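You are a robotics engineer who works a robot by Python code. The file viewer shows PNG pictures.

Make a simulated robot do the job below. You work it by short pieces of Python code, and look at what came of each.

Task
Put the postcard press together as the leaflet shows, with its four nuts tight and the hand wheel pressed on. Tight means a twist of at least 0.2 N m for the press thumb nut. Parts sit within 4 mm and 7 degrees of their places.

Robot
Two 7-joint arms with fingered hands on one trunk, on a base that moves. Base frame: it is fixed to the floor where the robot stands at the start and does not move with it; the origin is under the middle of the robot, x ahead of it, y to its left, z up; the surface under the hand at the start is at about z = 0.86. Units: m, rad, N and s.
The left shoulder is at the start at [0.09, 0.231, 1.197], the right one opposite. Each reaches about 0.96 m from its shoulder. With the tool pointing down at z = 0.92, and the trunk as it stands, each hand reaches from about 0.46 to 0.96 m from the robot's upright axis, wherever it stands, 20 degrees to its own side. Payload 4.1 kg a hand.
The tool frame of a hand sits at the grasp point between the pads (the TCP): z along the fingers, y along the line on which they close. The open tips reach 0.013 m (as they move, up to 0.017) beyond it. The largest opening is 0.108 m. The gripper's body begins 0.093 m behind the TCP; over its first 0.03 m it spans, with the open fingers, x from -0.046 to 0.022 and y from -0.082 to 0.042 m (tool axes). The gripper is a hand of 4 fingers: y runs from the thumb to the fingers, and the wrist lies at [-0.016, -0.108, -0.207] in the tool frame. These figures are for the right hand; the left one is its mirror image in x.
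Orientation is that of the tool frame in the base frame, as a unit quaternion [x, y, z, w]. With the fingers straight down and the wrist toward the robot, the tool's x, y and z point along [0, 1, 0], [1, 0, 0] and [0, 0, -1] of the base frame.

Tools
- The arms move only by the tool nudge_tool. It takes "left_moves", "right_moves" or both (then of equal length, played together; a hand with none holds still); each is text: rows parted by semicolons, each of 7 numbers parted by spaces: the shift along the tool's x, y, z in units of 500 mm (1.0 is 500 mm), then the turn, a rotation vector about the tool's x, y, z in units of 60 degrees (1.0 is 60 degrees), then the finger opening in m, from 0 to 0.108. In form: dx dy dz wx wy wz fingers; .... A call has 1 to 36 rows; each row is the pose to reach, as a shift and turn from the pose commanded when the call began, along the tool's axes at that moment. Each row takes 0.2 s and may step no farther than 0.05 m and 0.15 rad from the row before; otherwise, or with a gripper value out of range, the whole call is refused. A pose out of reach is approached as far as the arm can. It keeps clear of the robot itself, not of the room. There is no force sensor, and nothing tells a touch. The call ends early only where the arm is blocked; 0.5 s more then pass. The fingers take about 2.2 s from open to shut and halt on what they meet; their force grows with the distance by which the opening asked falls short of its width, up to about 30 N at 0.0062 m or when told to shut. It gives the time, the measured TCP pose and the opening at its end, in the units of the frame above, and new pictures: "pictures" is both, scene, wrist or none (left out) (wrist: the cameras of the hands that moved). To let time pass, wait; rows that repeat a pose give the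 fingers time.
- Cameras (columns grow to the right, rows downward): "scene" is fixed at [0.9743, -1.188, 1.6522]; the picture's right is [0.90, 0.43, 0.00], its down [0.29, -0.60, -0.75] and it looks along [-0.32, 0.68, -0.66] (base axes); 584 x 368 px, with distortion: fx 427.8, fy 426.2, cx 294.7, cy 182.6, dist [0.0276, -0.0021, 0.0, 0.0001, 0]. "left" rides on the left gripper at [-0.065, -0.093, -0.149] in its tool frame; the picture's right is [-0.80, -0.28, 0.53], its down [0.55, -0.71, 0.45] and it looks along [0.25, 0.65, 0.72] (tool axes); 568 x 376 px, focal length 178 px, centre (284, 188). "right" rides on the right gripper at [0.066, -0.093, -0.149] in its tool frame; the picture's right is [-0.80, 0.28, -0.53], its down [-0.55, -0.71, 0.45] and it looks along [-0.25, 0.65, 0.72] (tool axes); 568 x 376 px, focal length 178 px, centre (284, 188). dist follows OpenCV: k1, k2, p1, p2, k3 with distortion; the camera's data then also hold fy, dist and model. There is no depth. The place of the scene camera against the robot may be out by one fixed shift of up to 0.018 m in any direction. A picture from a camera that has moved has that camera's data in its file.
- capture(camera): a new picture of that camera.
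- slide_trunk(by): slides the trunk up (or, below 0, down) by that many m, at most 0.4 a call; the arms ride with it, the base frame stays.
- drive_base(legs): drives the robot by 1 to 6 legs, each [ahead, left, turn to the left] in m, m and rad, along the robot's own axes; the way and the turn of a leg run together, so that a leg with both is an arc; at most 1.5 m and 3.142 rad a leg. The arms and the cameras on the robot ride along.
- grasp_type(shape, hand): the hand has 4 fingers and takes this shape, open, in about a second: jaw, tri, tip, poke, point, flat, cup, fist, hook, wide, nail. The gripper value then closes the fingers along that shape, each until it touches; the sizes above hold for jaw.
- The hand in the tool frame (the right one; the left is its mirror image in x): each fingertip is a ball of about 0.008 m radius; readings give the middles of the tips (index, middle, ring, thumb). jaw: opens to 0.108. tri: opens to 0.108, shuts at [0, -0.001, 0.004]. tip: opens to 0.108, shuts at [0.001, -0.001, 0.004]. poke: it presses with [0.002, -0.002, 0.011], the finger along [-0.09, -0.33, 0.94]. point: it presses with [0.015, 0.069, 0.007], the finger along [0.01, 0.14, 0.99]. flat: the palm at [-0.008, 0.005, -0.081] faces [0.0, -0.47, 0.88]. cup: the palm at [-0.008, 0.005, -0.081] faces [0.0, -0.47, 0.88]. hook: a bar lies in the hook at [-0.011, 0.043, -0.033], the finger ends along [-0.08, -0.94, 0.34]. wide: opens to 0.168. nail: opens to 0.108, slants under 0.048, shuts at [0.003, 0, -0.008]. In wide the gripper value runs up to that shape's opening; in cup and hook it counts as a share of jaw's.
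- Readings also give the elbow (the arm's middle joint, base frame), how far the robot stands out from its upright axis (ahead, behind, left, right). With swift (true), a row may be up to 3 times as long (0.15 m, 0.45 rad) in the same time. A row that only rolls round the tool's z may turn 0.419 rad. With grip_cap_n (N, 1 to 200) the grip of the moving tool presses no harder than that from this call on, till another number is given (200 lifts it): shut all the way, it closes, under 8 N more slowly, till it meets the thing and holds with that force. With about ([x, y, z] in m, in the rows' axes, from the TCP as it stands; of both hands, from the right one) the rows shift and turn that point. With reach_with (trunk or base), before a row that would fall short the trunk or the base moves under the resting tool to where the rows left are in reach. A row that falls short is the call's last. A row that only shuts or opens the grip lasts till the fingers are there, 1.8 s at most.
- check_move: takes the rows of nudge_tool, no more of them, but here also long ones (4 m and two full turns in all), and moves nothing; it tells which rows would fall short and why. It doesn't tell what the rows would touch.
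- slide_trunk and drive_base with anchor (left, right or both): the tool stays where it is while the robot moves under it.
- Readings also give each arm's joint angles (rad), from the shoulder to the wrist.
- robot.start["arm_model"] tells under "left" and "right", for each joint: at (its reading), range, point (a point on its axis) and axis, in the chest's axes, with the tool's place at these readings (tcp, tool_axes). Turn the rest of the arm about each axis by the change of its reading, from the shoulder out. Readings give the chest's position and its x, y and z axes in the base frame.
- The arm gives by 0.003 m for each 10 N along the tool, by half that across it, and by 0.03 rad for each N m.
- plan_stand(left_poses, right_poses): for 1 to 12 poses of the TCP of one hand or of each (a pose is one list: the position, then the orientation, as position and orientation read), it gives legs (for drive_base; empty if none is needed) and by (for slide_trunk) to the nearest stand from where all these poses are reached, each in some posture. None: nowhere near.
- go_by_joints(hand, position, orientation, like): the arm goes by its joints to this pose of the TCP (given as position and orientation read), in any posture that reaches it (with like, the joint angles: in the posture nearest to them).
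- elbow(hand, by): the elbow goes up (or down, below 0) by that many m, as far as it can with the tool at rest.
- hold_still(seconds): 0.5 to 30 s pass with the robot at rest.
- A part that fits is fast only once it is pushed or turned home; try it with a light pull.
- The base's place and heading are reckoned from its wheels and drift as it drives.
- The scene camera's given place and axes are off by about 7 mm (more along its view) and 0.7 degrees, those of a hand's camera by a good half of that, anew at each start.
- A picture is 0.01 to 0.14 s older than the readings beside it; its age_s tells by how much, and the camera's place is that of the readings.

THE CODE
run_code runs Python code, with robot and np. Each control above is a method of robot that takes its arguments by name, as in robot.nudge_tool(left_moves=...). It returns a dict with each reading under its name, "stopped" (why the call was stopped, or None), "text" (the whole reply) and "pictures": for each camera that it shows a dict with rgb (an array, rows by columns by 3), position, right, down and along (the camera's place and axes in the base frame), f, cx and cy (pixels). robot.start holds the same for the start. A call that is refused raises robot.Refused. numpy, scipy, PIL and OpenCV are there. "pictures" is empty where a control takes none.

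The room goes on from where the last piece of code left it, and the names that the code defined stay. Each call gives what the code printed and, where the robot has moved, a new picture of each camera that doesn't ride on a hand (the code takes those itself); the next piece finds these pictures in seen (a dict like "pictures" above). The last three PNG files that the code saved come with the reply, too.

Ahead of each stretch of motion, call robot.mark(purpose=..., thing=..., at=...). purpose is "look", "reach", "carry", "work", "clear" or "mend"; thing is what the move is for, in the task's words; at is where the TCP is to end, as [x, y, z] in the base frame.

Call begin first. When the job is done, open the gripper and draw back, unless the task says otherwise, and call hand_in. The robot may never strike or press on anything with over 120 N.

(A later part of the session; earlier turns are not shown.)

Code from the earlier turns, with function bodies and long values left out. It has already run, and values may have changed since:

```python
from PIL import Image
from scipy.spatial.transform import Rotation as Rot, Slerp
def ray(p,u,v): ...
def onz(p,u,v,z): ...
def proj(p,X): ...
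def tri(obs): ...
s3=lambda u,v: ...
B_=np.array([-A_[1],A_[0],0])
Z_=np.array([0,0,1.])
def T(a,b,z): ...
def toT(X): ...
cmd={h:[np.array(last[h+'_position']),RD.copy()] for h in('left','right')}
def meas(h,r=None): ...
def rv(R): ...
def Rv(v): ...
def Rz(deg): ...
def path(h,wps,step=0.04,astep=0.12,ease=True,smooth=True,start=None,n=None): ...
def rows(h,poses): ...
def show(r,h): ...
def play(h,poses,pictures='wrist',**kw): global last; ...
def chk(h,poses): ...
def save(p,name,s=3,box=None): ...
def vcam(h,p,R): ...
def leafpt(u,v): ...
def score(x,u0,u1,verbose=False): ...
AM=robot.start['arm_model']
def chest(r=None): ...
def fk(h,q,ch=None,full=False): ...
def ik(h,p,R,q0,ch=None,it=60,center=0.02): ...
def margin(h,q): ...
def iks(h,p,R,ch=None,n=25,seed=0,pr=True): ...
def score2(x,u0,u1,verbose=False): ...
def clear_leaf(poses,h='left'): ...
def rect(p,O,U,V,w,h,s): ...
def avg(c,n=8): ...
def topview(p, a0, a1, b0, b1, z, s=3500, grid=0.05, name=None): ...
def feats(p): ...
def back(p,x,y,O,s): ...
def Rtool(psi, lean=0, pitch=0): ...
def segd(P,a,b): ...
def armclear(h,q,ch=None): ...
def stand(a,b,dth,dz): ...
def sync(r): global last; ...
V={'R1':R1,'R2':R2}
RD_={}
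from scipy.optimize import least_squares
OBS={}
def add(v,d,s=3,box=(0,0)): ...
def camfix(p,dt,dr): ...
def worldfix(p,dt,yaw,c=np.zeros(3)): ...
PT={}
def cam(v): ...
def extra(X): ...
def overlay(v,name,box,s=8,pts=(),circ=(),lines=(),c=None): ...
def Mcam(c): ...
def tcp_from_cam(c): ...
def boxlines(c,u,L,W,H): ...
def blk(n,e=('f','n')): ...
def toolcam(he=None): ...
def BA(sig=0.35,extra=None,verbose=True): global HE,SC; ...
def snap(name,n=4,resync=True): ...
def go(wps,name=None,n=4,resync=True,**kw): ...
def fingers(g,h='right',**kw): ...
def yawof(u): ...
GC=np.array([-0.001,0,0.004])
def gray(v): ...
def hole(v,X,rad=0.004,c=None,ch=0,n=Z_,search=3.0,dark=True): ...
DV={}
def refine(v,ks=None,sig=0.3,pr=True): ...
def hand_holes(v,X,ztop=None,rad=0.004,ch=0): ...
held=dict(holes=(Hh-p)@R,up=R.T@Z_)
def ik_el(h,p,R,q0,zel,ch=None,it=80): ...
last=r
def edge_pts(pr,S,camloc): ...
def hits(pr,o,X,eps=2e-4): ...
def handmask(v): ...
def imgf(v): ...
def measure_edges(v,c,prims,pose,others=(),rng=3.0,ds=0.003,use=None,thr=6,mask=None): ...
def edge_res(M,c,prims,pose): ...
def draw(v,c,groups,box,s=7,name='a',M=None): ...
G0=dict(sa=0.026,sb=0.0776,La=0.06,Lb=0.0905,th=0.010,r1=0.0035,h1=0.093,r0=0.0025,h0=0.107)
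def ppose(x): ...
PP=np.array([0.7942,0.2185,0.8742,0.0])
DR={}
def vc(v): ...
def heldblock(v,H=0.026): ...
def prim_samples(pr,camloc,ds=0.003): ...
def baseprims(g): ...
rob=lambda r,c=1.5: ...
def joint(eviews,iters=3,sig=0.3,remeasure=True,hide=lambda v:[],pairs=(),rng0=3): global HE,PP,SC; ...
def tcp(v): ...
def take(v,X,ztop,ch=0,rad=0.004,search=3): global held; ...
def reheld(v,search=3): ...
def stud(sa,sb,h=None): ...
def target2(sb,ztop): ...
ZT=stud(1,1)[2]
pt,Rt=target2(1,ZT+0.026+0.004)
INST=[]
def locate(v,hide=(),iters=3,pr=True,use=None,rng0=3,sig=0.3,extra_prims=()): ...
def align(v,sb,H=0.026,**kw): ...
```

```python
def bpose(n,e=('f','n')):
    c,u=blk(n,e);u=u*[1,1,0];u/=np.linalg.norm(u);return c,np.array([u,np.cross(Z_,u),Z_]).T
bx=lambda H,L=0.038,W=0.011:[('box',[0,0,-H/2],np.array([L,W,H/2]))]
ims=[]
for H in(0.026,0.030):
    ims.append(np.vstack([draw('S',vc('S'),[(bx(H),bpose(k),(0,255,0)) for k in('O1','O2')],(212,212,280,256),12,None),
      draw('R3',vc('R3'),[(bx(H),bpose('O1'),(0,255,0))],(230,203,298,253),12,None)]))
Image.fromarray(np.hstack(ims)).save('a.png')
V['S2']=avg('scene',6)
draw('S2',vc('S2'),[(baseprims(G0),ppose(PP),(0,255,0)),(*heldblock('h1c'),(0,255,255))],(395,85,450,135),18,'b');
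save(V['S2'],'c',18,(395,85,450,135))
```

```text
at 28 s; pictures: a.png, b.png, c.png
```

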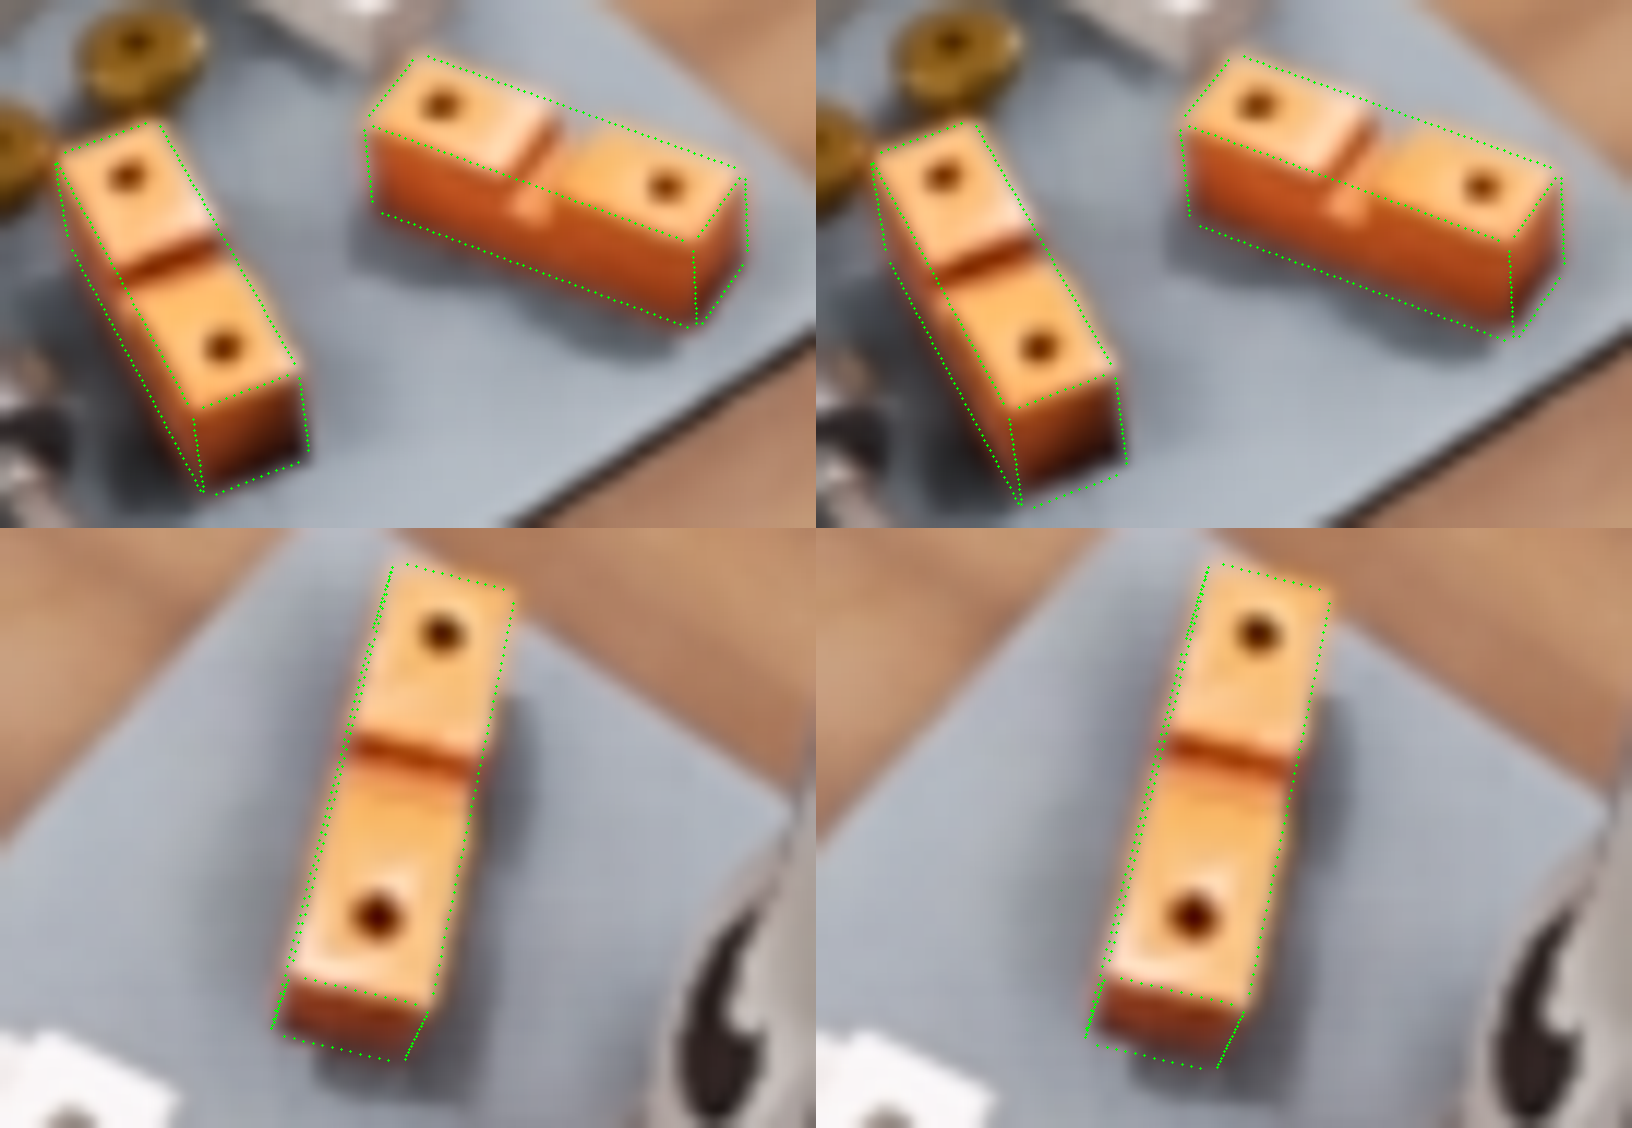

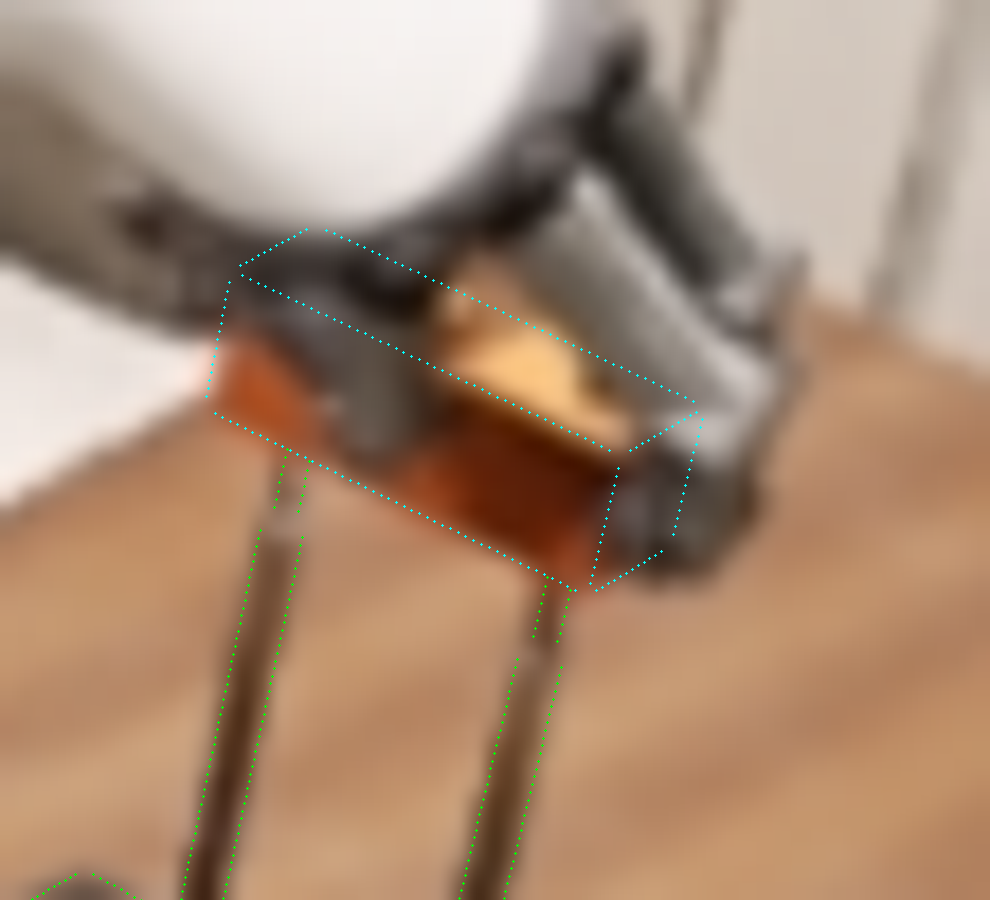

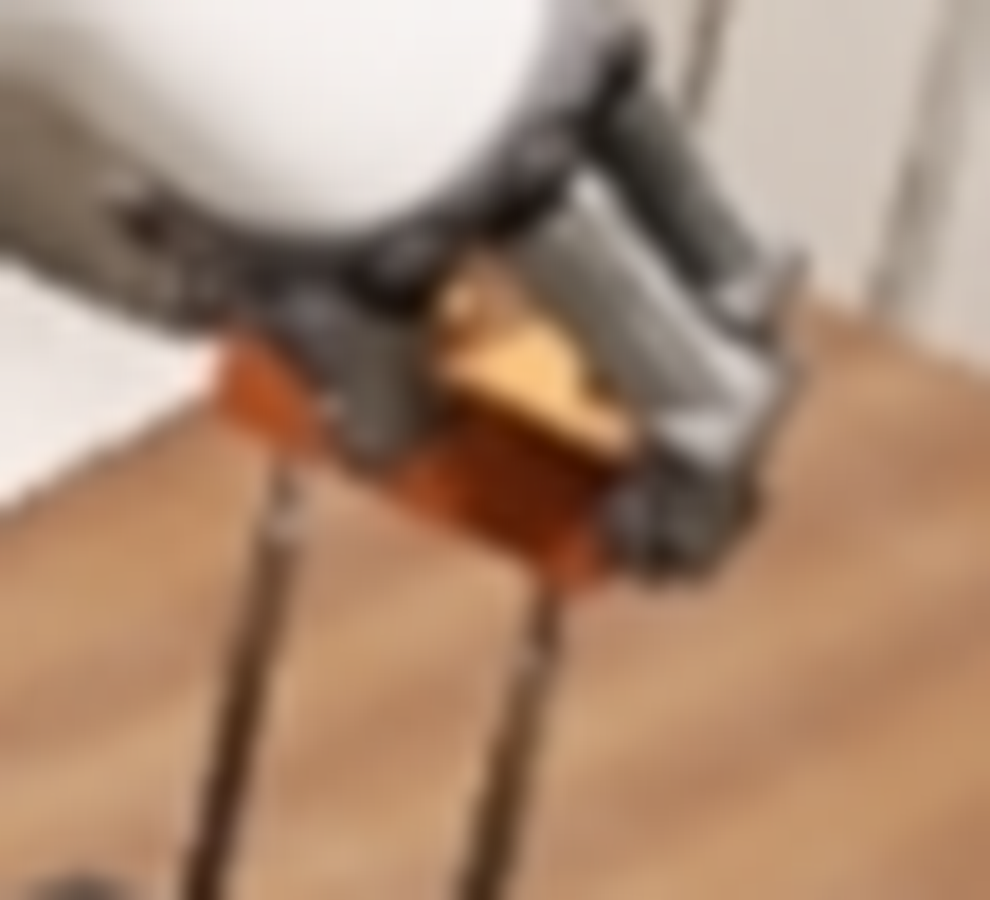

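```python
def tpos(sb,ztop,R=None):
    """as target2, but keeps the present turn"""
    R=cmd['right'][1] if R is None else R
    c=(stud(1,sb)+stud(-1,sb))/2;hm=R@held['holes'].mean(0);up=R@held['up'];c[2]=ztop
    c=c+0.013*(up-Z_)
    return c-hm,R
p,R=tpos(1,ZT+0.026-0.003);p0=cmd['right'][0]
play('right',[(np.r_[p[:2],p0[2]-0.002],R,0),(p+0.002*Z_,R,0),(p,R,0)],pictures=None);snap('h1d',resync=False);align('h1d',1)
```

```text
right t 29.6 p [ 0.8446 -0.0464  0.9983] T [0.792  0.2969 0.9983] err mm [ 1.0378  0.7919 -0.7371] rot [-0.001  0.003 -0.002] w 0.0697 elbow T [ 0.589 -0.149  1.115] q [1.134, 0.583, -1.063, 1.58, 0.562, -1.204, 1.852]  
h1d actual-cmd T mm [ 1.5957  0.206  -1.9253] rot [-0.0029  0.0003 -0.0001] TCP T [0.793  0.296  0.9971]
h1d shift T mm [-0.28 -0.87  0.11] rot [-0.2  0.3  0.2] sd [0.23 0.37 0.6 ] n 196 med 0.14
 hole moved px [-0.03  0.04] size 0.94
 hole moved px [-0.04  0.09] size 0.98
 spacing 51.82004609111517
 top-stud [ 1.11 -0.74 21.21] bottom-stud [ 1.15 -0.61 -4.79]
 top-stud [ 1.28 -0.85 21.13] bottom-stud [ 1.32 -0.73 -4.87]
at 30 s; pictures: scene
```

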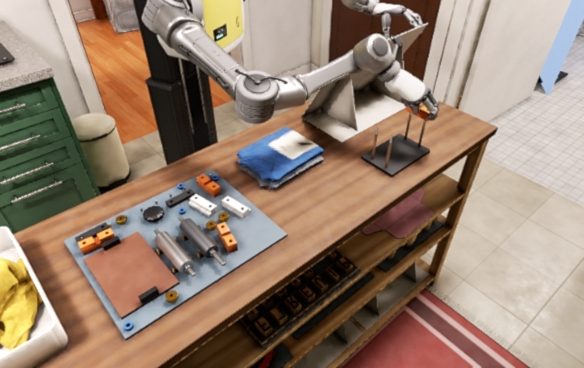

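```python
p,R=tpos(1,ZT+0.026-0.022);p0=cmd['right'][0]
play('right',[(np.r_[p[:2],p0[2]-d],R,0) for d in(0.004,0.008,0.012,0.016)],pictures=None);snap('h1e',resync=False);align('h1e',1)
overlay('h1e','a',(240,170,330,290),8);
```

```text
right t 30.9 p [ 0.845  -0.0451  0.9801] T [0.7919 0.2983 0.9801] err mm [ 1.3555  2.1142 -1.1132] rot [-0.     0.007  0.   ] w 0.069 elbow T [ 0.592 -0.15   1.111] q [1.119, 0.576, -1.087, 1.564, 0.543, -1.18, 1.866]  
h1e actual-cmd T mm [ 2.1117  0.5258 -2.0648] rot [-0.003   0.0032 -0.0006] TCP T [0.7936 0.2963 0.9791]
h1e shift T mm [-1.35  0.3  -0.54] rot [-0.3 -0.   0.1] sd [0.23 0.35 0.57] n 161 med 0.11
 hole moved px [-0.14  0.31] size 1.04
 hole moved px [-0.04  0.53] size 1.12
 spacing 51.85107098323633
 top-stud [0.16 0.85 2.48] bottom-stud [  0.11   0.9  -23.52]
 top-stud [0.3  0.61 2.58] bottom-stud [  0.25   0.66 -23.42]
at 31 s; pictures: scene, a.png
```

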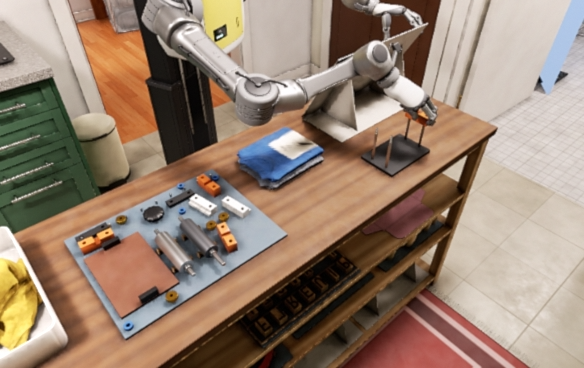

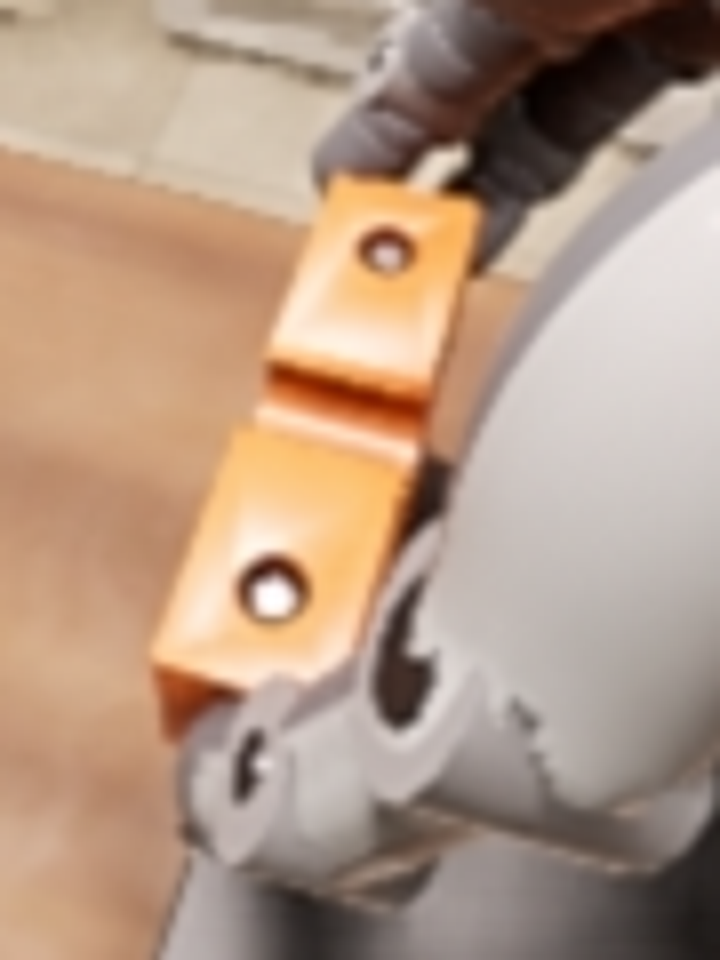

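```python
p,R=tpos(1,PP[2]+0.026+0.002);p0=cmd['right'][0];p[:2]=0.5*(p[:2]+p0[:2])
go([(p,R)],'h1f',resync=False,step=0.016)
locate('h1f',hide=[heldblock('h1f')]);cmd['right']=list(tcp('h1f'));print('top z',heldblock('h1f')[1][0][2]-PP[2])
draw('h1f',vc('h1f'),[(baseprims(G0),ppose(PP),(0,255,0)),(*heldblock('h1f'),(0,255,255))],(200,100,420,376),5,'a');
```

```text
right t 32.8 p [ 0.8432 -0.0462  0.897 ] T [0.7907 0.2965 0.897 ] err mm [-1.1924  0.8502  2.0733] rot [-0.    -0.002 -0.001] w 0.0689 elbow T [ 0.569 -0.148  1.061] q [1.012, 0.515, -1.131, 1.459, 0.414, -1.058, 1.894]  
h1f actual-cmd T mm [-0.8218 -0.6834  0.1473] rot [ 0.0036 -0.002  -0.0009] TCP T [0.7913 0.2956 0.8951]
h1f shift T mm [0.49 0.28 0.01] rot [0.1 0.  0.1] sd [0.21 0.15 0.4 ] n 129 med 0.11
top z 0.028162844700925338
at 33 s; pictures: scene, a.png
```

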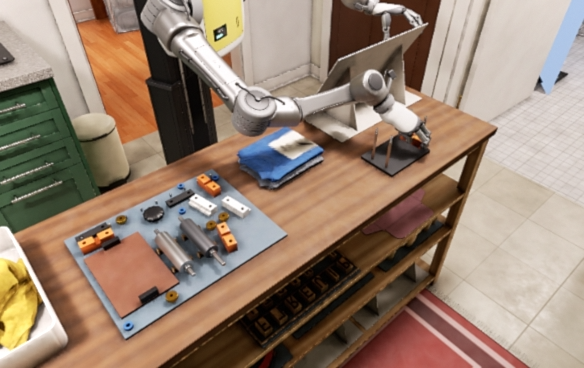

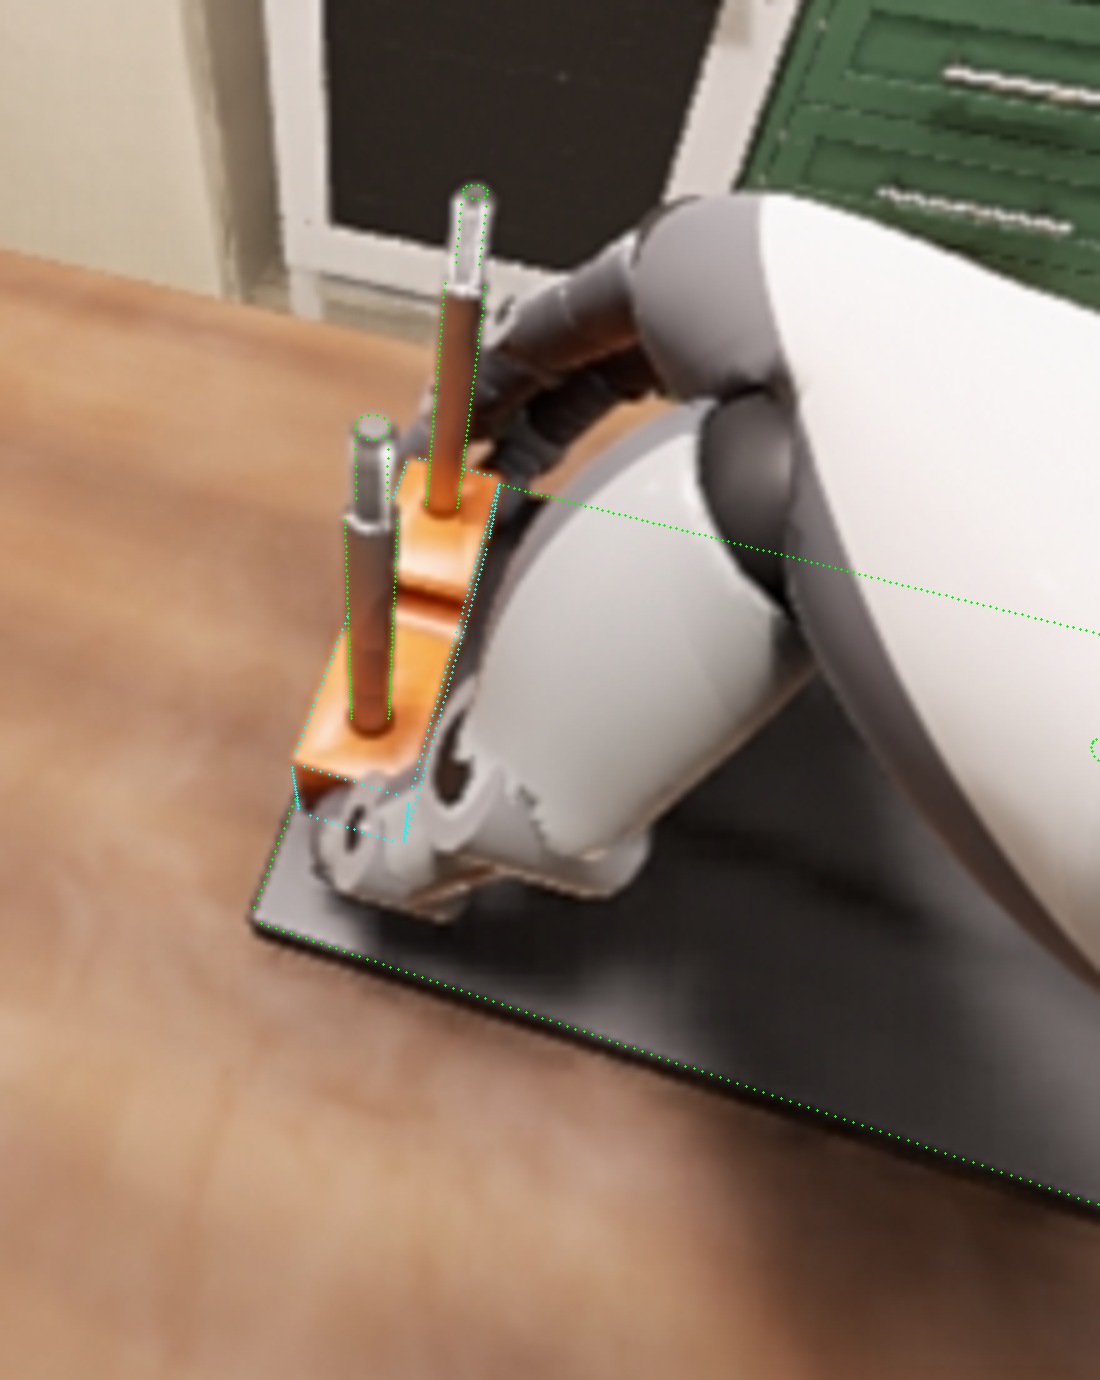

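```python
for k in PT:
    if k[0] in 'OWNPT': print(k,toT(PT[k]).round(4),end='; ')
print()
HB=0.026
def bprim(sb,z0,H,top=True): return ('box',[0,sb*G0['sb'],z0+H/2],np.array([0.038,0.011,H/2]))+(('top',) if top else ())
robot.mark(purpose='clear',thing='first orange bearing block',at=(cmd['right'][0]+0.13*Z_).tolist())
fingers(0.094)
INST.append(bprim(1,0,HB))
p0=cmd['right'][0]
go([(p0+0.125*Z_,)],'u1',resync=False,step=0.035)
c,u=blk('O2');Rg=Rtool(yawof(u),30,3);pg=c-0.008*Z_-Rg@GC
robot.mark(purpose='reach',thing='second orange bearing block',at=pg.tolist())
go([(T(0.79,0.2,1.045),),(T(0.78,0.0,1.045),),(pg+0.10*Z_+0.07*B_,Rg),(pg+0.045*Z_,Rg,0.09)],'g2h',resync=False,step=0.045)
locate('u1')
draw('u1',vc('u1'),[(baseprims(G0)+INST,ppose(PP),(0,255,0))],(220,200,440,376),6,'a');
overlay('g2h','b',(160,150,400,376),5,pts=[PT[k] for k in PT if k[0] in 'OWNPT']);
```

```text
N1 [ 0.688  -0.3308  0.8801]; N2 [ 0.6933 -0.3694  0.88  ]; N3 [ 0.5309 -0.5298  0.88  ]; N4 [ 0.8154 -0.5435  0.8801]; O1f [ 0.8018 -0.278   0.8925]; O1n [ 0.7543 -0.2989  0.8925]; O2f [ 0.7799 -0.3699  0.8925]; O2n [ 0.7291 -0.3587  0.8925]; O3f [ 0.5903 -0.2945  0.8925]; O3n [ 0.5384 -0.298   0.8925]; O4l [ 0.5697 -0.5779  0.8925]; O4r [ 0.5657 -0.6297  0.8925]; P1 [ 0.5381 -0.2617  0.8714]; P2 [ 0.5075 -0.3521  0.8714]; P3 [ 0.5952 -0.3971  0.8714]; P4 [ 0.8153 -0.6401  0.8714]; T1l [ 0.5511 -0.3517  0.8759]; T1r [ 0.5526 -0.4036  0.8759]; T2l [ 0.5258 -0.5731  0.8776]; W1f [ 0.7029 -0.2822  0.8855]; W1n [ 0.652  -0.2925  0.8855]; W2f [ 0.6425 -0.3394  0.8855]; W2n [ 0.5919 -0.3513  0.8855]; 
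right t 34.1 p [ 0.8431 -0.0463  0.8972] T [0.7906 0.2964 0.8972] err mm [-0.8382  0.9904  2.1146] rot [-0.002  0.004 -0.   ] w 0.0937 elbow T [ 0.569 -0.148  1.061] q [1.012, 0.517, -1.131, 1.459, 0.414, -1.058, 1.894]  
[[0.0086, 0.0542, 0.0034], [-0.0106, 0.0549, 0.0042], [-0.0276, -0.0082, -0.061], [-0.006, -0.055, 0.0028]]
right t 35.8 p [ 0.843  -0.0455  1.0226] T [0.7902 0.2971 1.0226] err mm [-0.9382  1.7904  2.5146] rot [-0.003  0.001  0.   ] w 0.0936 elbow T [ 0.595 -0.148  1.131] q [1.169, 0.599, -1.054, 1.606, 0.6, -1.241, 1.85]  
u1 actual-cmd T mm [-1.8042 -0.4846  0.7416] rot [-0.0015  0.0003  0.0026] TCP T [0.79   0.2954 1.0208]
right t 41.9 p [ 0.5511 -0.6094  0.9594] T [ 0.7495 -0.3366  0.9594] err mm [ 7.1067 28.4568 25.9395] rot [-0.005  0.014  0.004] w 0.091 elbow T [ 0.365 -0.523  1.329] q [1.396, 1.969, -2.197, 1.881, 0.112, -0.012, 2.402]  
g2h actual-cmd T mm [-4.272  27.2726 23.3622] rot [-0.0078  0.0069  0.003 ] TCP T [ 0.7502 -0.3382  0.9568]
u1 shift T mm [ 0.72 -0.53 -0.09] rot [-0.1  0.2  0.1] sd [0.24 0.28 0.43] n 290 med 0.12
at 42 s; pictures: scene, a.png, b.png
```

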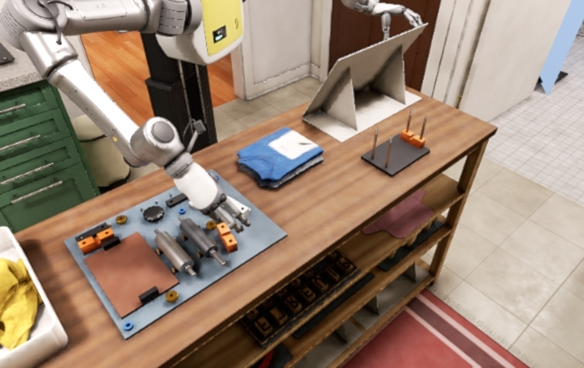

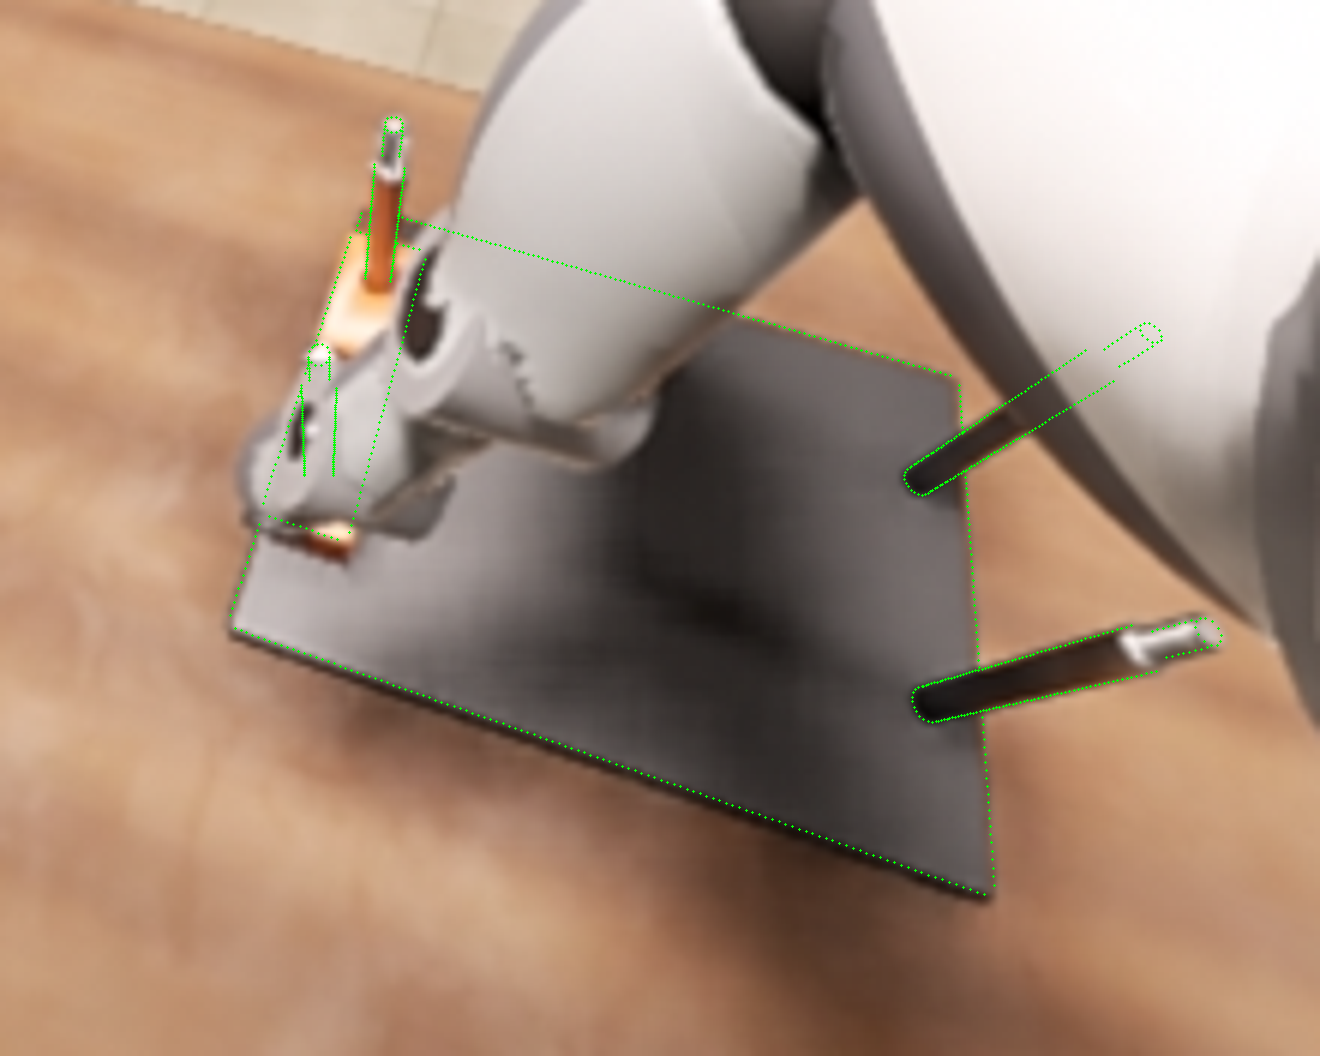

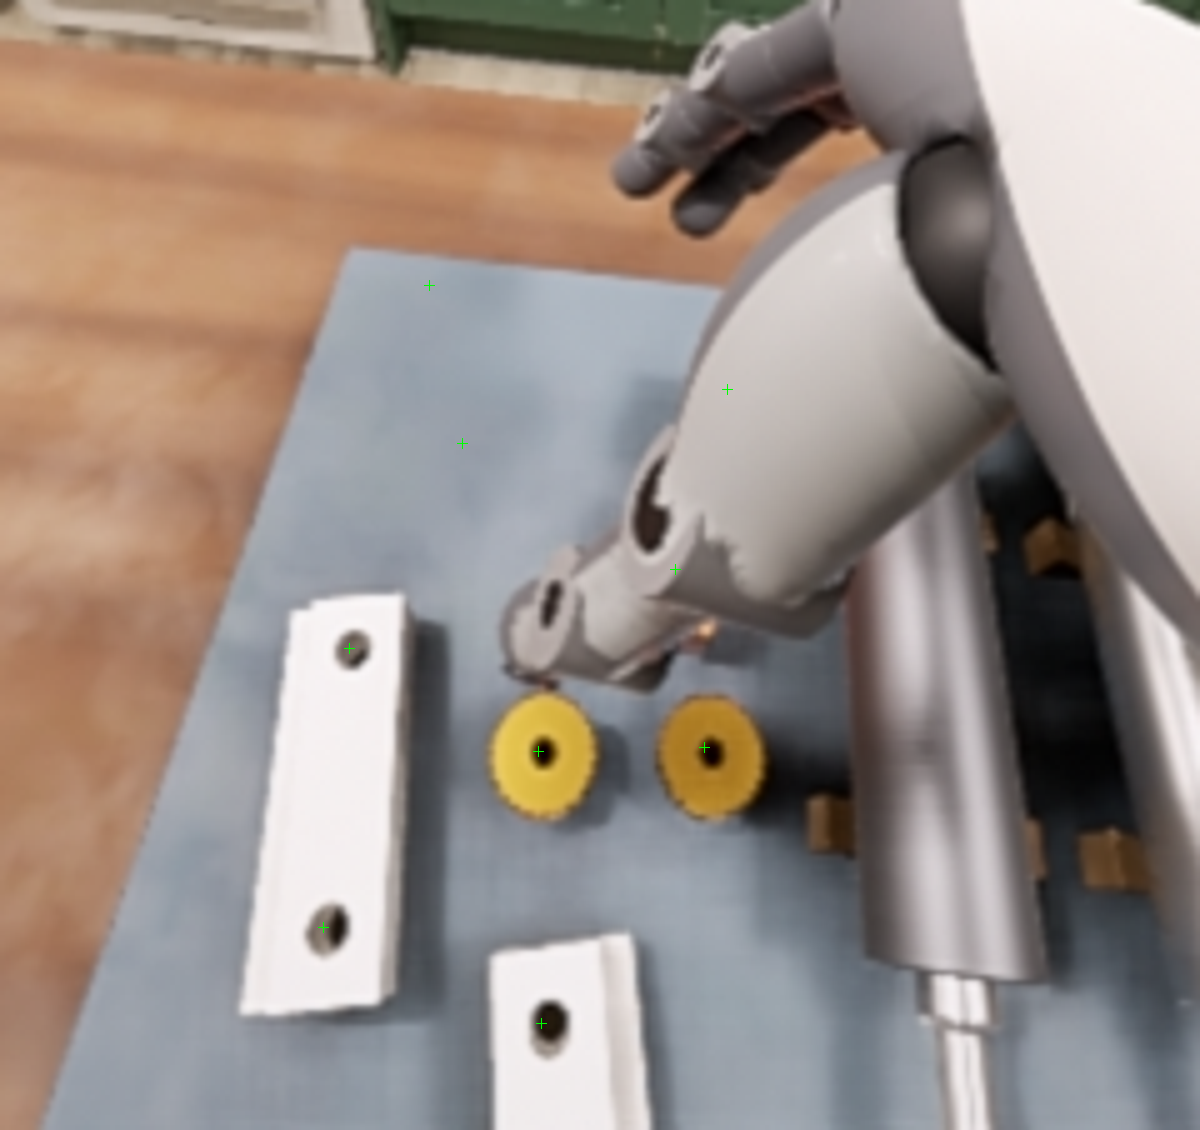

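```python
print(last['text'][:900])
def simarm(poses,q0,h='right',center=0.0,W=None,ch=None):
    q=np.array(q0,float);lim=np.array(AM[h]['range']);mid=lim.mean(1);half=(lim[:,1]-lim[:,0])/2;out=[];W=np.ones(7) if W is None else np.array(W,float)
    for p,R,*_ in poses:
        for k in range(6):
            pp,RR,pts,axs=fk(h,q,ch,True);e=np.r_[p-pp,0.3*rv(R@RR.T)];J=np.vstack([np.cross(axs,pp-pts).T,0.3*axs.T])
            Ji=(W[:,None]*J.T)@np.linalg.inv((J*W)@J.T+1e-4*np.eye(6));dq=Ji@e
            if k==0: dq+=(np.eye(7)-Ji@J)@(-center*((q-mid)/half))
            q=np.clip(q+dq*min(1,0.15/(np.abs(dq).max()+1e-9)),lim[:,0],lim[:,1])
        out.append(q.copy())
    return np.array(out)
Pb=path('right',[(T(0.79,0.2,1.045),Rtool(0,30)),(T(0.78,0.0,1.045),),(pg+0.10*Z_+0.07*B_,Rg),(T(0.75,-0.338,0.957),Rg,0.09)],start=tcp('u1'),step=0.045)
Pa=path('right',[(T(0.785,-0.2,1.02),Rtool(18,30)),(T(0.79,0.06,1.06),Rtool(0,30))],start=tcp('g1c'))
for cn in(0,0.02,0.05,0.1):
    print(cn,simarm(Pb,RD_['u1'][0]['right_joint angles'],center=cn)[-1].round(2),simarm(Pa,RD_['g1c'][0]['right_joint angles'],center=cn)[-1].round(2))
print(last['right_joint angles'],RD_['R5'][0]['right_joint angles'])
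```

```text
clock: 41.9
left_position: [0.6827, 0.3466, 1.0346]
left_orientation: [0.566, 0.77, 0.096, 0.278]
left_width: 0.1081
left_shape: jaw
left_fingertips: [[-0.0093, 0.0612, 0.004], [0.0103, 0.0618, 0.0034], [0.0276, 0.0625, -0.0009], [0.0069, -0.0607, 0.0019]]
left_joint angles: [1.422, 1.6, -1.587, 2.175, -2.833, 0.852, -1.103]
left_elbow: [0.2684, 0.5653, 1.3208]
right_position: [0.5511, -0.6094, 0.9594]
right_orientation: [0.859, 0.445, 0.212, -0.141]
right_width: 0.091
right_shape: tri
right_fingertips: [[0.0094, 0.0532, 0.0045], [-0.0106, 0.0522, 0.0039], [-0.0268, -0.0069, -0.0598], [-0.0057, -0.053, 0.0028]]
right_joint angles: [1.396, 1.969, -2.197, 1.881, 0.112, -0.012, 2.402]
right_elbow: [0.1246, -0.6253, 1.329]
right hand out of reach, approached as far as the arm can: row 16 (row 16: joint 3 at its end (1 is at the shoulder); short by 0.021 m and 0.0 rad)
right joints allow a tu
0 [ 1.66  1.96 -2.46  1.86  0.18 -0.01  2.32] [ 0.71  0.83 -0.4   2.01  0.7  -1.47  1.42]
0.02 [ 1.65  1.96 -2.45  1.86  0.18 -0.01  2.33] [ 0.71  0.84 -0.41  2.01  0.7  -1.46  1.43]
0.05 [ 1.63  1.96 -2.43  1.86  0.18 -0.01  2.33] [ 0.72  0.86 -0.43  2.01  0.71 -1.44  1.44]
0.1 [-0.67  1.68  0.18  1.96  1.07 -0.37  1.41] [ 0.72  0.88 -0.45  2.02  0.72 -1.43  1.46]
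[1.396, 1.969, -2.197, 1.881, 0.112, -0.012, 2.402] [0.698, 0.815, -0.394, 2.028, 0.677, -1.487, 1.419]
at 42 s; pictures: none, as the robot has not moved
```

```python
cmd['right']=list(tcp('g2h'))
q=last['right_joint angles']
for zel in np.arange(1.33,1.0,-0.03):
    q,e=ik_el('right',*cmd['right'],q,zel);
    Pg=path('right',[(pg,Rg)]);Pc=path('right',[(pg+0.06*Z_,Rg),(T(0.78,-0.15,1.04),Rtool(-5,30)),(T(0.792,0.0,1.05),Rtool(0,30)),(T(0.792,0.14,1.03),Rtool(0,30)),(T(0.792,0.295,1.03),Rtool(0,30))],start=(pg,Rg))
    Q=simarm(Pg+Pc,q);q1=Q[len(Pg)-1];q2=Q[-1]
    print(round(zel,2),round(e,3),q.round(2),'| grasp',q1.round(2),'| pL el',toT(fk('right',q2,None,True)[2][3]).round(2),round(armclear('right',q2),3))
```

```text
1.33 0.001 [ 1.66  1.96 -2.47  1.86  0.2  -0.02  2.3 ] | grasp [ 2.16  2.13 -2.57  1.86  0.21 -0.02  2.1 ] | pL el [ 0.59 -0.12  1.35] 0.07
1.3 0.119 [ 2.13  2.07 -2.57  1.99  0.91 -0.25  1.52] | grasp [ 2.17  2.14 -2.57  1.88  0.36 -0.05  1.96] | pL el [ 0.59 -0.11  1.35] 0.07
1.27 0.155 [ 2.29  2.18 -2.57  2.01  1.04 -0.38  1.33] | grasp [ 2.18  2.14 -2.57  1.9   0.47 -0.07  1.84] | pL el [ 0.59 -0.11  1.36] 0.07
1.24 0.165 [ 2.4   2.26 -2.57  2.02  1.09 -0.49  1.22] | grasp [ 2.2   2.15 -2.57  1.92  0.59 -0.1   1.72] | pL el [ 0.58 -0.11  1.36] 0.07
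1.21 0.166 [ 2.49  2.35 -2.57  2.02  1.12 -0.59  1.14] | grasp [ 2.24  2.18 -2.57  1.93  0.74 -0.15  1.55] | pL el [ 0.58 -0.11  1.36] 0.07
1.18 0.162 [ 2.57  2.43 -2.57  2.01  1.12 -0.69  1.07] | grasp [ 2.36  2.29 -2.57  1.94  1.01 -0.31  1.22] | pL el [ 0.58 -0.11  1.36] 0.07
1.15 0.153 [ 2.64  2.5  -2.57  2.    1.12 -0.79  1.01] | grasp [ 2.67  2.57 -2.57  1.9   1.11 -0.72  0.86] | pL el [ 0.58 -0.1   1.38] 0.07
1.12 0.146 [ 2.71  2.57 -2.57  1.99  1.11 -0.88  0.96] | grasp [ 2.68  2.57 -2.57  1.9   1.11 -0.73  0.86] | pL el [ 0.58 -0.1   1.38] 0.07
1.09 0.159 [ 2.79  2.57 -2.57  2.    1.08 -0.98  0.92] | grasp [ 2.68  2.57 -2.57  1.9   1.11 -0.73  0.86] | pL el [ 0.58 -0.1   1.38] 0.07
1.06 0.176 [ 2.85  2.57 -2.57  2.01  1.04 -1.08  0.89] | grasp [ 2.68  2.57 -2.57  1.9   1.11 -0.73  0.86] | pL el [ 0.58 -0.1   1.38] 0.07
1.03 0.196 [ 2.92  2.57 -2.57  2.02  1.   -1.18  0.85] | grasp [ 2.68  2.57 -2.57  1.9   1.11 -0.74  0.86] | pL el [ 0.58 -0.1   1.38] 0.07
1.0 0.212 [ 2.97  2.57 -2.57  2.03  0.95 -1.28  0.81] | grasp [ 2.68  2.57 -2.57  1.9   1.1  -0.74  0.86] | pL el [ 0.58 -0.1   1.38] 0.07
at 42 s; pictures: none, as the robot has not moved
```

```python
def selfmotion(q0,sgn,n=40,ds=0.1,h='right',ch=None):
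    q=np.array(q0,float);p,R=fk(h,q,ch);out=[];prev=None
    for i in range(n):
        pp,RR,pts,axs=fk(h,q,ch,True);J=np.vstack([np.cross(axs,pp-pts).T,0.3*axs.T]);nv=np.linalg.svd(J)[2][-1]
        if prev is None: nv*=np.sign(nv[2])*sgn
        elif nv@prev<0: nv=-nv
        prev=nv;q=q+ds*nv
        for k in range(3):
            pp,RR,pts,axs=fk(h,q,ch,True);J=np.vstack([np.cross(axs,pp-pts).T,0.3*axs.T]);q=q+np.linalg.pinv(J)@np.r_[p-pp,0.3*rv(R@RR.T)]
        out.append(q.copy())
    return out
for q in selfmotion(last['right_joint angles'],1,45)[::3]:
    Pg=path('right',[(pg,Rg)]);Pc=path('right',[(pg+0.06*Z_,Rg),(T(0.78,-0.15,1.04),Rtool(-5,30)),(T(0.792,0.0,1.05),Rtool(0,30)),(T(0.792,0.14,1.03),Rtool(0,30)),(T(0.792,0.295,1.03),Rtool(0,30))],start=(pg,Rg))
    Q=simarm(Pg+Pc,q);q1=Q[len(Pg)-1];q2=Q[-1]
    print(q.round(2),toT(fk('right',q,None,True)[2][3]).round(2),'| grasp',q1.round(2),'| pL el',toT(fk('right',q2,None,True)[2][3]).round(2),round(armclear('right',q2),3))
print([toT(fk('right',q,None,True)[2][3]).round(3) for q in selfmotion(last['right_joint angles'],-1,6)])
```

```text
[ 1.4   1.97 -2.2   1.87  0.04  0.    2.47] [ 0.36 -0.52  1.33] | grasp [ 2.16  2.13 -2.57  1.86  0.21 -0.02  2.1 ] | pL el [ 0.59 -0.12  1.35] 0.07
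[ 1.5   1.97 -2.3   1.83 -0.14  0.04  2.64] [ 0.36 -0.52  1.33] | grasp [ 2.16  2.13 -2.57  1.86  0.2  -0.02  2.11] | pL el [ 0.59 -0.12  1.35] 0.07
[ 1.66  1.97 -2.45  1.79 -0.28  0.06  2.78] [ 0.36 -0.52  1.33] | grasp [ 2.16  2.13 -2.57  1.85  0.18 -0.01  2.14] | pL el [ 0.59 -0.12  1.35] 0.07
[ 1.84  1.97 -2.61  1.76 -0.41  0.09  2.9 ] [ 0.36 -0.52  1.32] | grasp [ 2.16  2.13 -2.57  1.84  0.13 -0.01  2.18] | pL el [ 0.59 -0.12  1.35] 0.07
[ 2.02  1.98 -2.77  1.72 -0.54  0.12  3.02] [ 0.36 -0.52  1.32] | grasp [ 2.16  2.13 -2.57  1.82 -0.01  0.02  2.32] | pL el [ 0.59 -0.12  1.34] 0.07
[ 2.19  2.   -2.9   1.69 -0.7   0.16  3.15] [ 0.36 -0.52  1.31] | grasp [ 2.17  2.14 -2.57  1.79 -0.15  0.05  2.46] | pL el [ 0.59 -0.12  1.35] 0.07
[ 2.33  2.04 -2.99  1.65 -0.88  0.22  3.3 ] [ 0.35 -0.53  1.3 ] | grasp [ 2.19  2.15 -2.57  1.76 -0.27  0.07  2.58] | pL el [ 0.59 -0.11  1.35] 0.07
[ 2.45  2.1  -3.01  1.62 -1.08  0.31  3.45] [ 0.34 -0.53  1.28] | grasp [ 2.21  2.16 -2.57  1.73 -0.43  0.1   2.72] | pL el [ 0.55 -0.05  1.41] 0.07
[ 2.55  2.2  -2.98  1.6  -1.28  0.43  3.56] [ 0.33 -0.54  1.25] | grasp [ 2.23  2.17 -2.57  1.72 -0.53  0.12  2.82] | pL el [ 0.55 -0.05  1.41] 0.07
[ 2.64  2.32 -2.91  1.58 -1.46  0.58  3.62] [ 0.32 -0.54  1.21] | grasp [ 2.51  2.27 -2.57  1.59 -1.59  0.44  3.  ] | pL el [ 0.55 -0.05  1.41] 0.07
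[ 2.74  2.46 -2.82  1.58 -1.61  0.75  3.63] [ 0.31 -0.53  1.16] | grasp [ 2.94  2.57 -2.57  1.48 -1.9   1.03  3.  ] | pL el [ 0.35 -0.52  1.15] 0.382
[ 2.83  2.61 -2.72  1.57 -1.75  0.93  3.61] [ 0.31 -0.51  1.11] | grasp [ 2.97  2.57 -2.57  1.47 -1.93  1.07  3.  ] | pL el [ 0.35 -0.52  1.15] 0.382
[ 2.93  2.75 -2.62  1.58 -1.88  1.1   3.56] [ 0.31 -0.49  1.06] | grasp [ 2.97  2.57 -2.57  1.46 -1.93  1.08  3.  ] | pL el [ 0.35 -0.52  1.15] 0.382
[ 3.03  2.89 -2.5   1.58 -2.01  1.26  3.48] [ 0.32 -0.46  1.02] | grasp [ 2.97  2.57 -2.57  1.46 -1.93  1.09  3.  ] | pL el [ 0.35 -0.52  1.15] 0.382
[ 3.13  3.01 -2.38  1.59 -2.15  1.41  3.4 ] [ 0.33 -0.42  0.98] | grasp [ 2.97  2.57 -2.57  1.46 -1.93  1.09  3.  ] | pL el [ 0.35 -0.52  1.15] 0.382
[array([ 0.361, -0.52 ,  1.33 ]), array([ 0.36 , -0.521,  1.33 ]), array([ 0.359, -0.521,  1.329]), array([ 0.359, -0.521,  1.329]), array([ 0.358, -0.522,  1.328]), array([ 0.357, -0.522,  1.327])]
at 42 s; pictures: none, as the robot has not moved
```

```python
ph=pg+0.085*Z_
Pc=path('right',[(pg+0.06*Z_,Rg),(T(0.78,-0.15,1.04),Rtool(-5,30)),(T(0.792,0.0,1.05),Rtool(0,30)),(T(0.792,0.14,1.03),Rtool(0,30)),(T(0.792,0.295,1.03),Rtool(0,30))],start=(pg,Rg))
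for zel in(1.05,1.1,1.15,1.2):
    qg,e=ik_el('right',ph,Rg,RD_['R4'][0]['right_joint angles'],zel)
    Q=simarm(path('right',[(pg,Rg)],start=(ph,Rg))+Pc,qg);q2=Q[-1]
    line=np.array([toT(fk('right',np.array(last['right_joint angles'])*(1-f)+f*qg)[0]) for f in np.linspace(0,1,9)])
    print(zel,round(e,3),qg.round(2),'max j6',Q[:,5].max().round(2),'pL el',toT(fk('right',q2,None,True)[2][3]).round(2),round(armclear('right',q2),3),'line z',line[:,2].round(3),'b',line[:,1].round(2))
```

```text
1.05 0.0 [-0.24  1.08  0.46  1.93  1.15 -1.14  0.85] max j6 -1.02 pL el [ 0.56 -0.11  1.06] 0.021 line z [0.961 0.985 0.996 1.    0.999 0.995 0.988 0.979 0.973] b [-0.34 -0.28 -0.22 -0.18 -0.16 -0.17 -0.21 -0.28 -0.37]
1.1 0.0 [-0.35  1.22  0.41  1.93  1.21 -0.96  0.92] max j6 -0.86 pL el [ 0.57 -0.12  1.07] 0.027 line z [0.961 0.98  0.987 0.986 0.981 0.975 0.97  0.968 0.973] b [-0.34 -0.29 -0.25 -0.21 -0.19 -0.2  -0.23 -0.29 -0.37]
1.15 0.0 [-0.45  1.35  0.36  1.93  1.26 -0.8   0.99] max j6 -0.7 pL el [ 0.58 -0.13  1.09] 0.031 line z [0.961 0.977 0.981 0.977 0.97  0.963 0.959 0.961 0.973] b [-0.34 -0.3  -0.27 -0.24 -0.22 -0.23 -0.26 -0.3  -0.37]
1.2 0.0 [-0.56  1.48  0.33  1.92  1.29 -0.63  1.06] max j6 -0.54 pL el [ 0.58 -0.13  1.09] 0.034 line z [0.961 0.974 0.976 0.971 0.963 0.957 0.954 0.958 0.973] b [-0.34 -0.31 -0.29 -0.27 -0.25 -0.26 -0.28 -0.32 -0.37]
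at 42 s; pictures: none, as the robot has not moved
```

```python
qg,e=ik_el('right',ph,Rg,RD_['R4'][0]['right_joint angles'],1.15)
def gbj(p,R,q,h='right'):
    global last
    r=robot.go_by_joints(hand=h,position=[float(x) for x in p],orientation=[float(x) for x in Rot.from_matrix(R).as_quat()],like=[float(x) for x in q]);last=r
    cmd[h]=[np.array(p),R.copy()];show(r,h);return r
_play=play
def play(h,poses,pictures=None,**kw):
    r=_play(h,poses,pictures=pictures,**kw)
    for l in r['text'].split('\n'):
        if 'out of reach' in l or 'short' in l or 'block' in l:
            print('!!',l);cmd[h]=list(meas(h,r))
    return r
gbj(ph,Rg,qg);snap('g2i',resync=False)
def tray(v,ks,pr=True):
    for k in ks:
        OBS[(v,k)]=hole(v,PT[k],0.0025 if k[0]=='N' else 0.004,c=vc(v),search=3)[0]
    refine(v,ks,pr=pr)
overlay('g2i','b',(160,150,400,376),5,pts=[PT[k] for k in PT if k[0] in 'OWNPT']);
```

```text
right t 45.9 p [ 0.5431 -0.638   0.972 ] T [ 0.7537 -0.366   0.972 ] err mm [-0.8933 -0.1432 -1.4605] rot [ 0.001 -0.003 -0.003] w 0.0909 elbow T [ 0.298 -0.559  1.143] q [-0.459, 1.332, 0.38, 1.948, 1.234, -0.815, 1.0]  
g2i actual-cmd T mm [-0.0038 -0.551  -2.9321] rot [ 0.0016 -0.0057 -0.0005] TCP T [ 0.7545 -0.366   0.9705]
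at 46 s; pictures: scene, b.png
```

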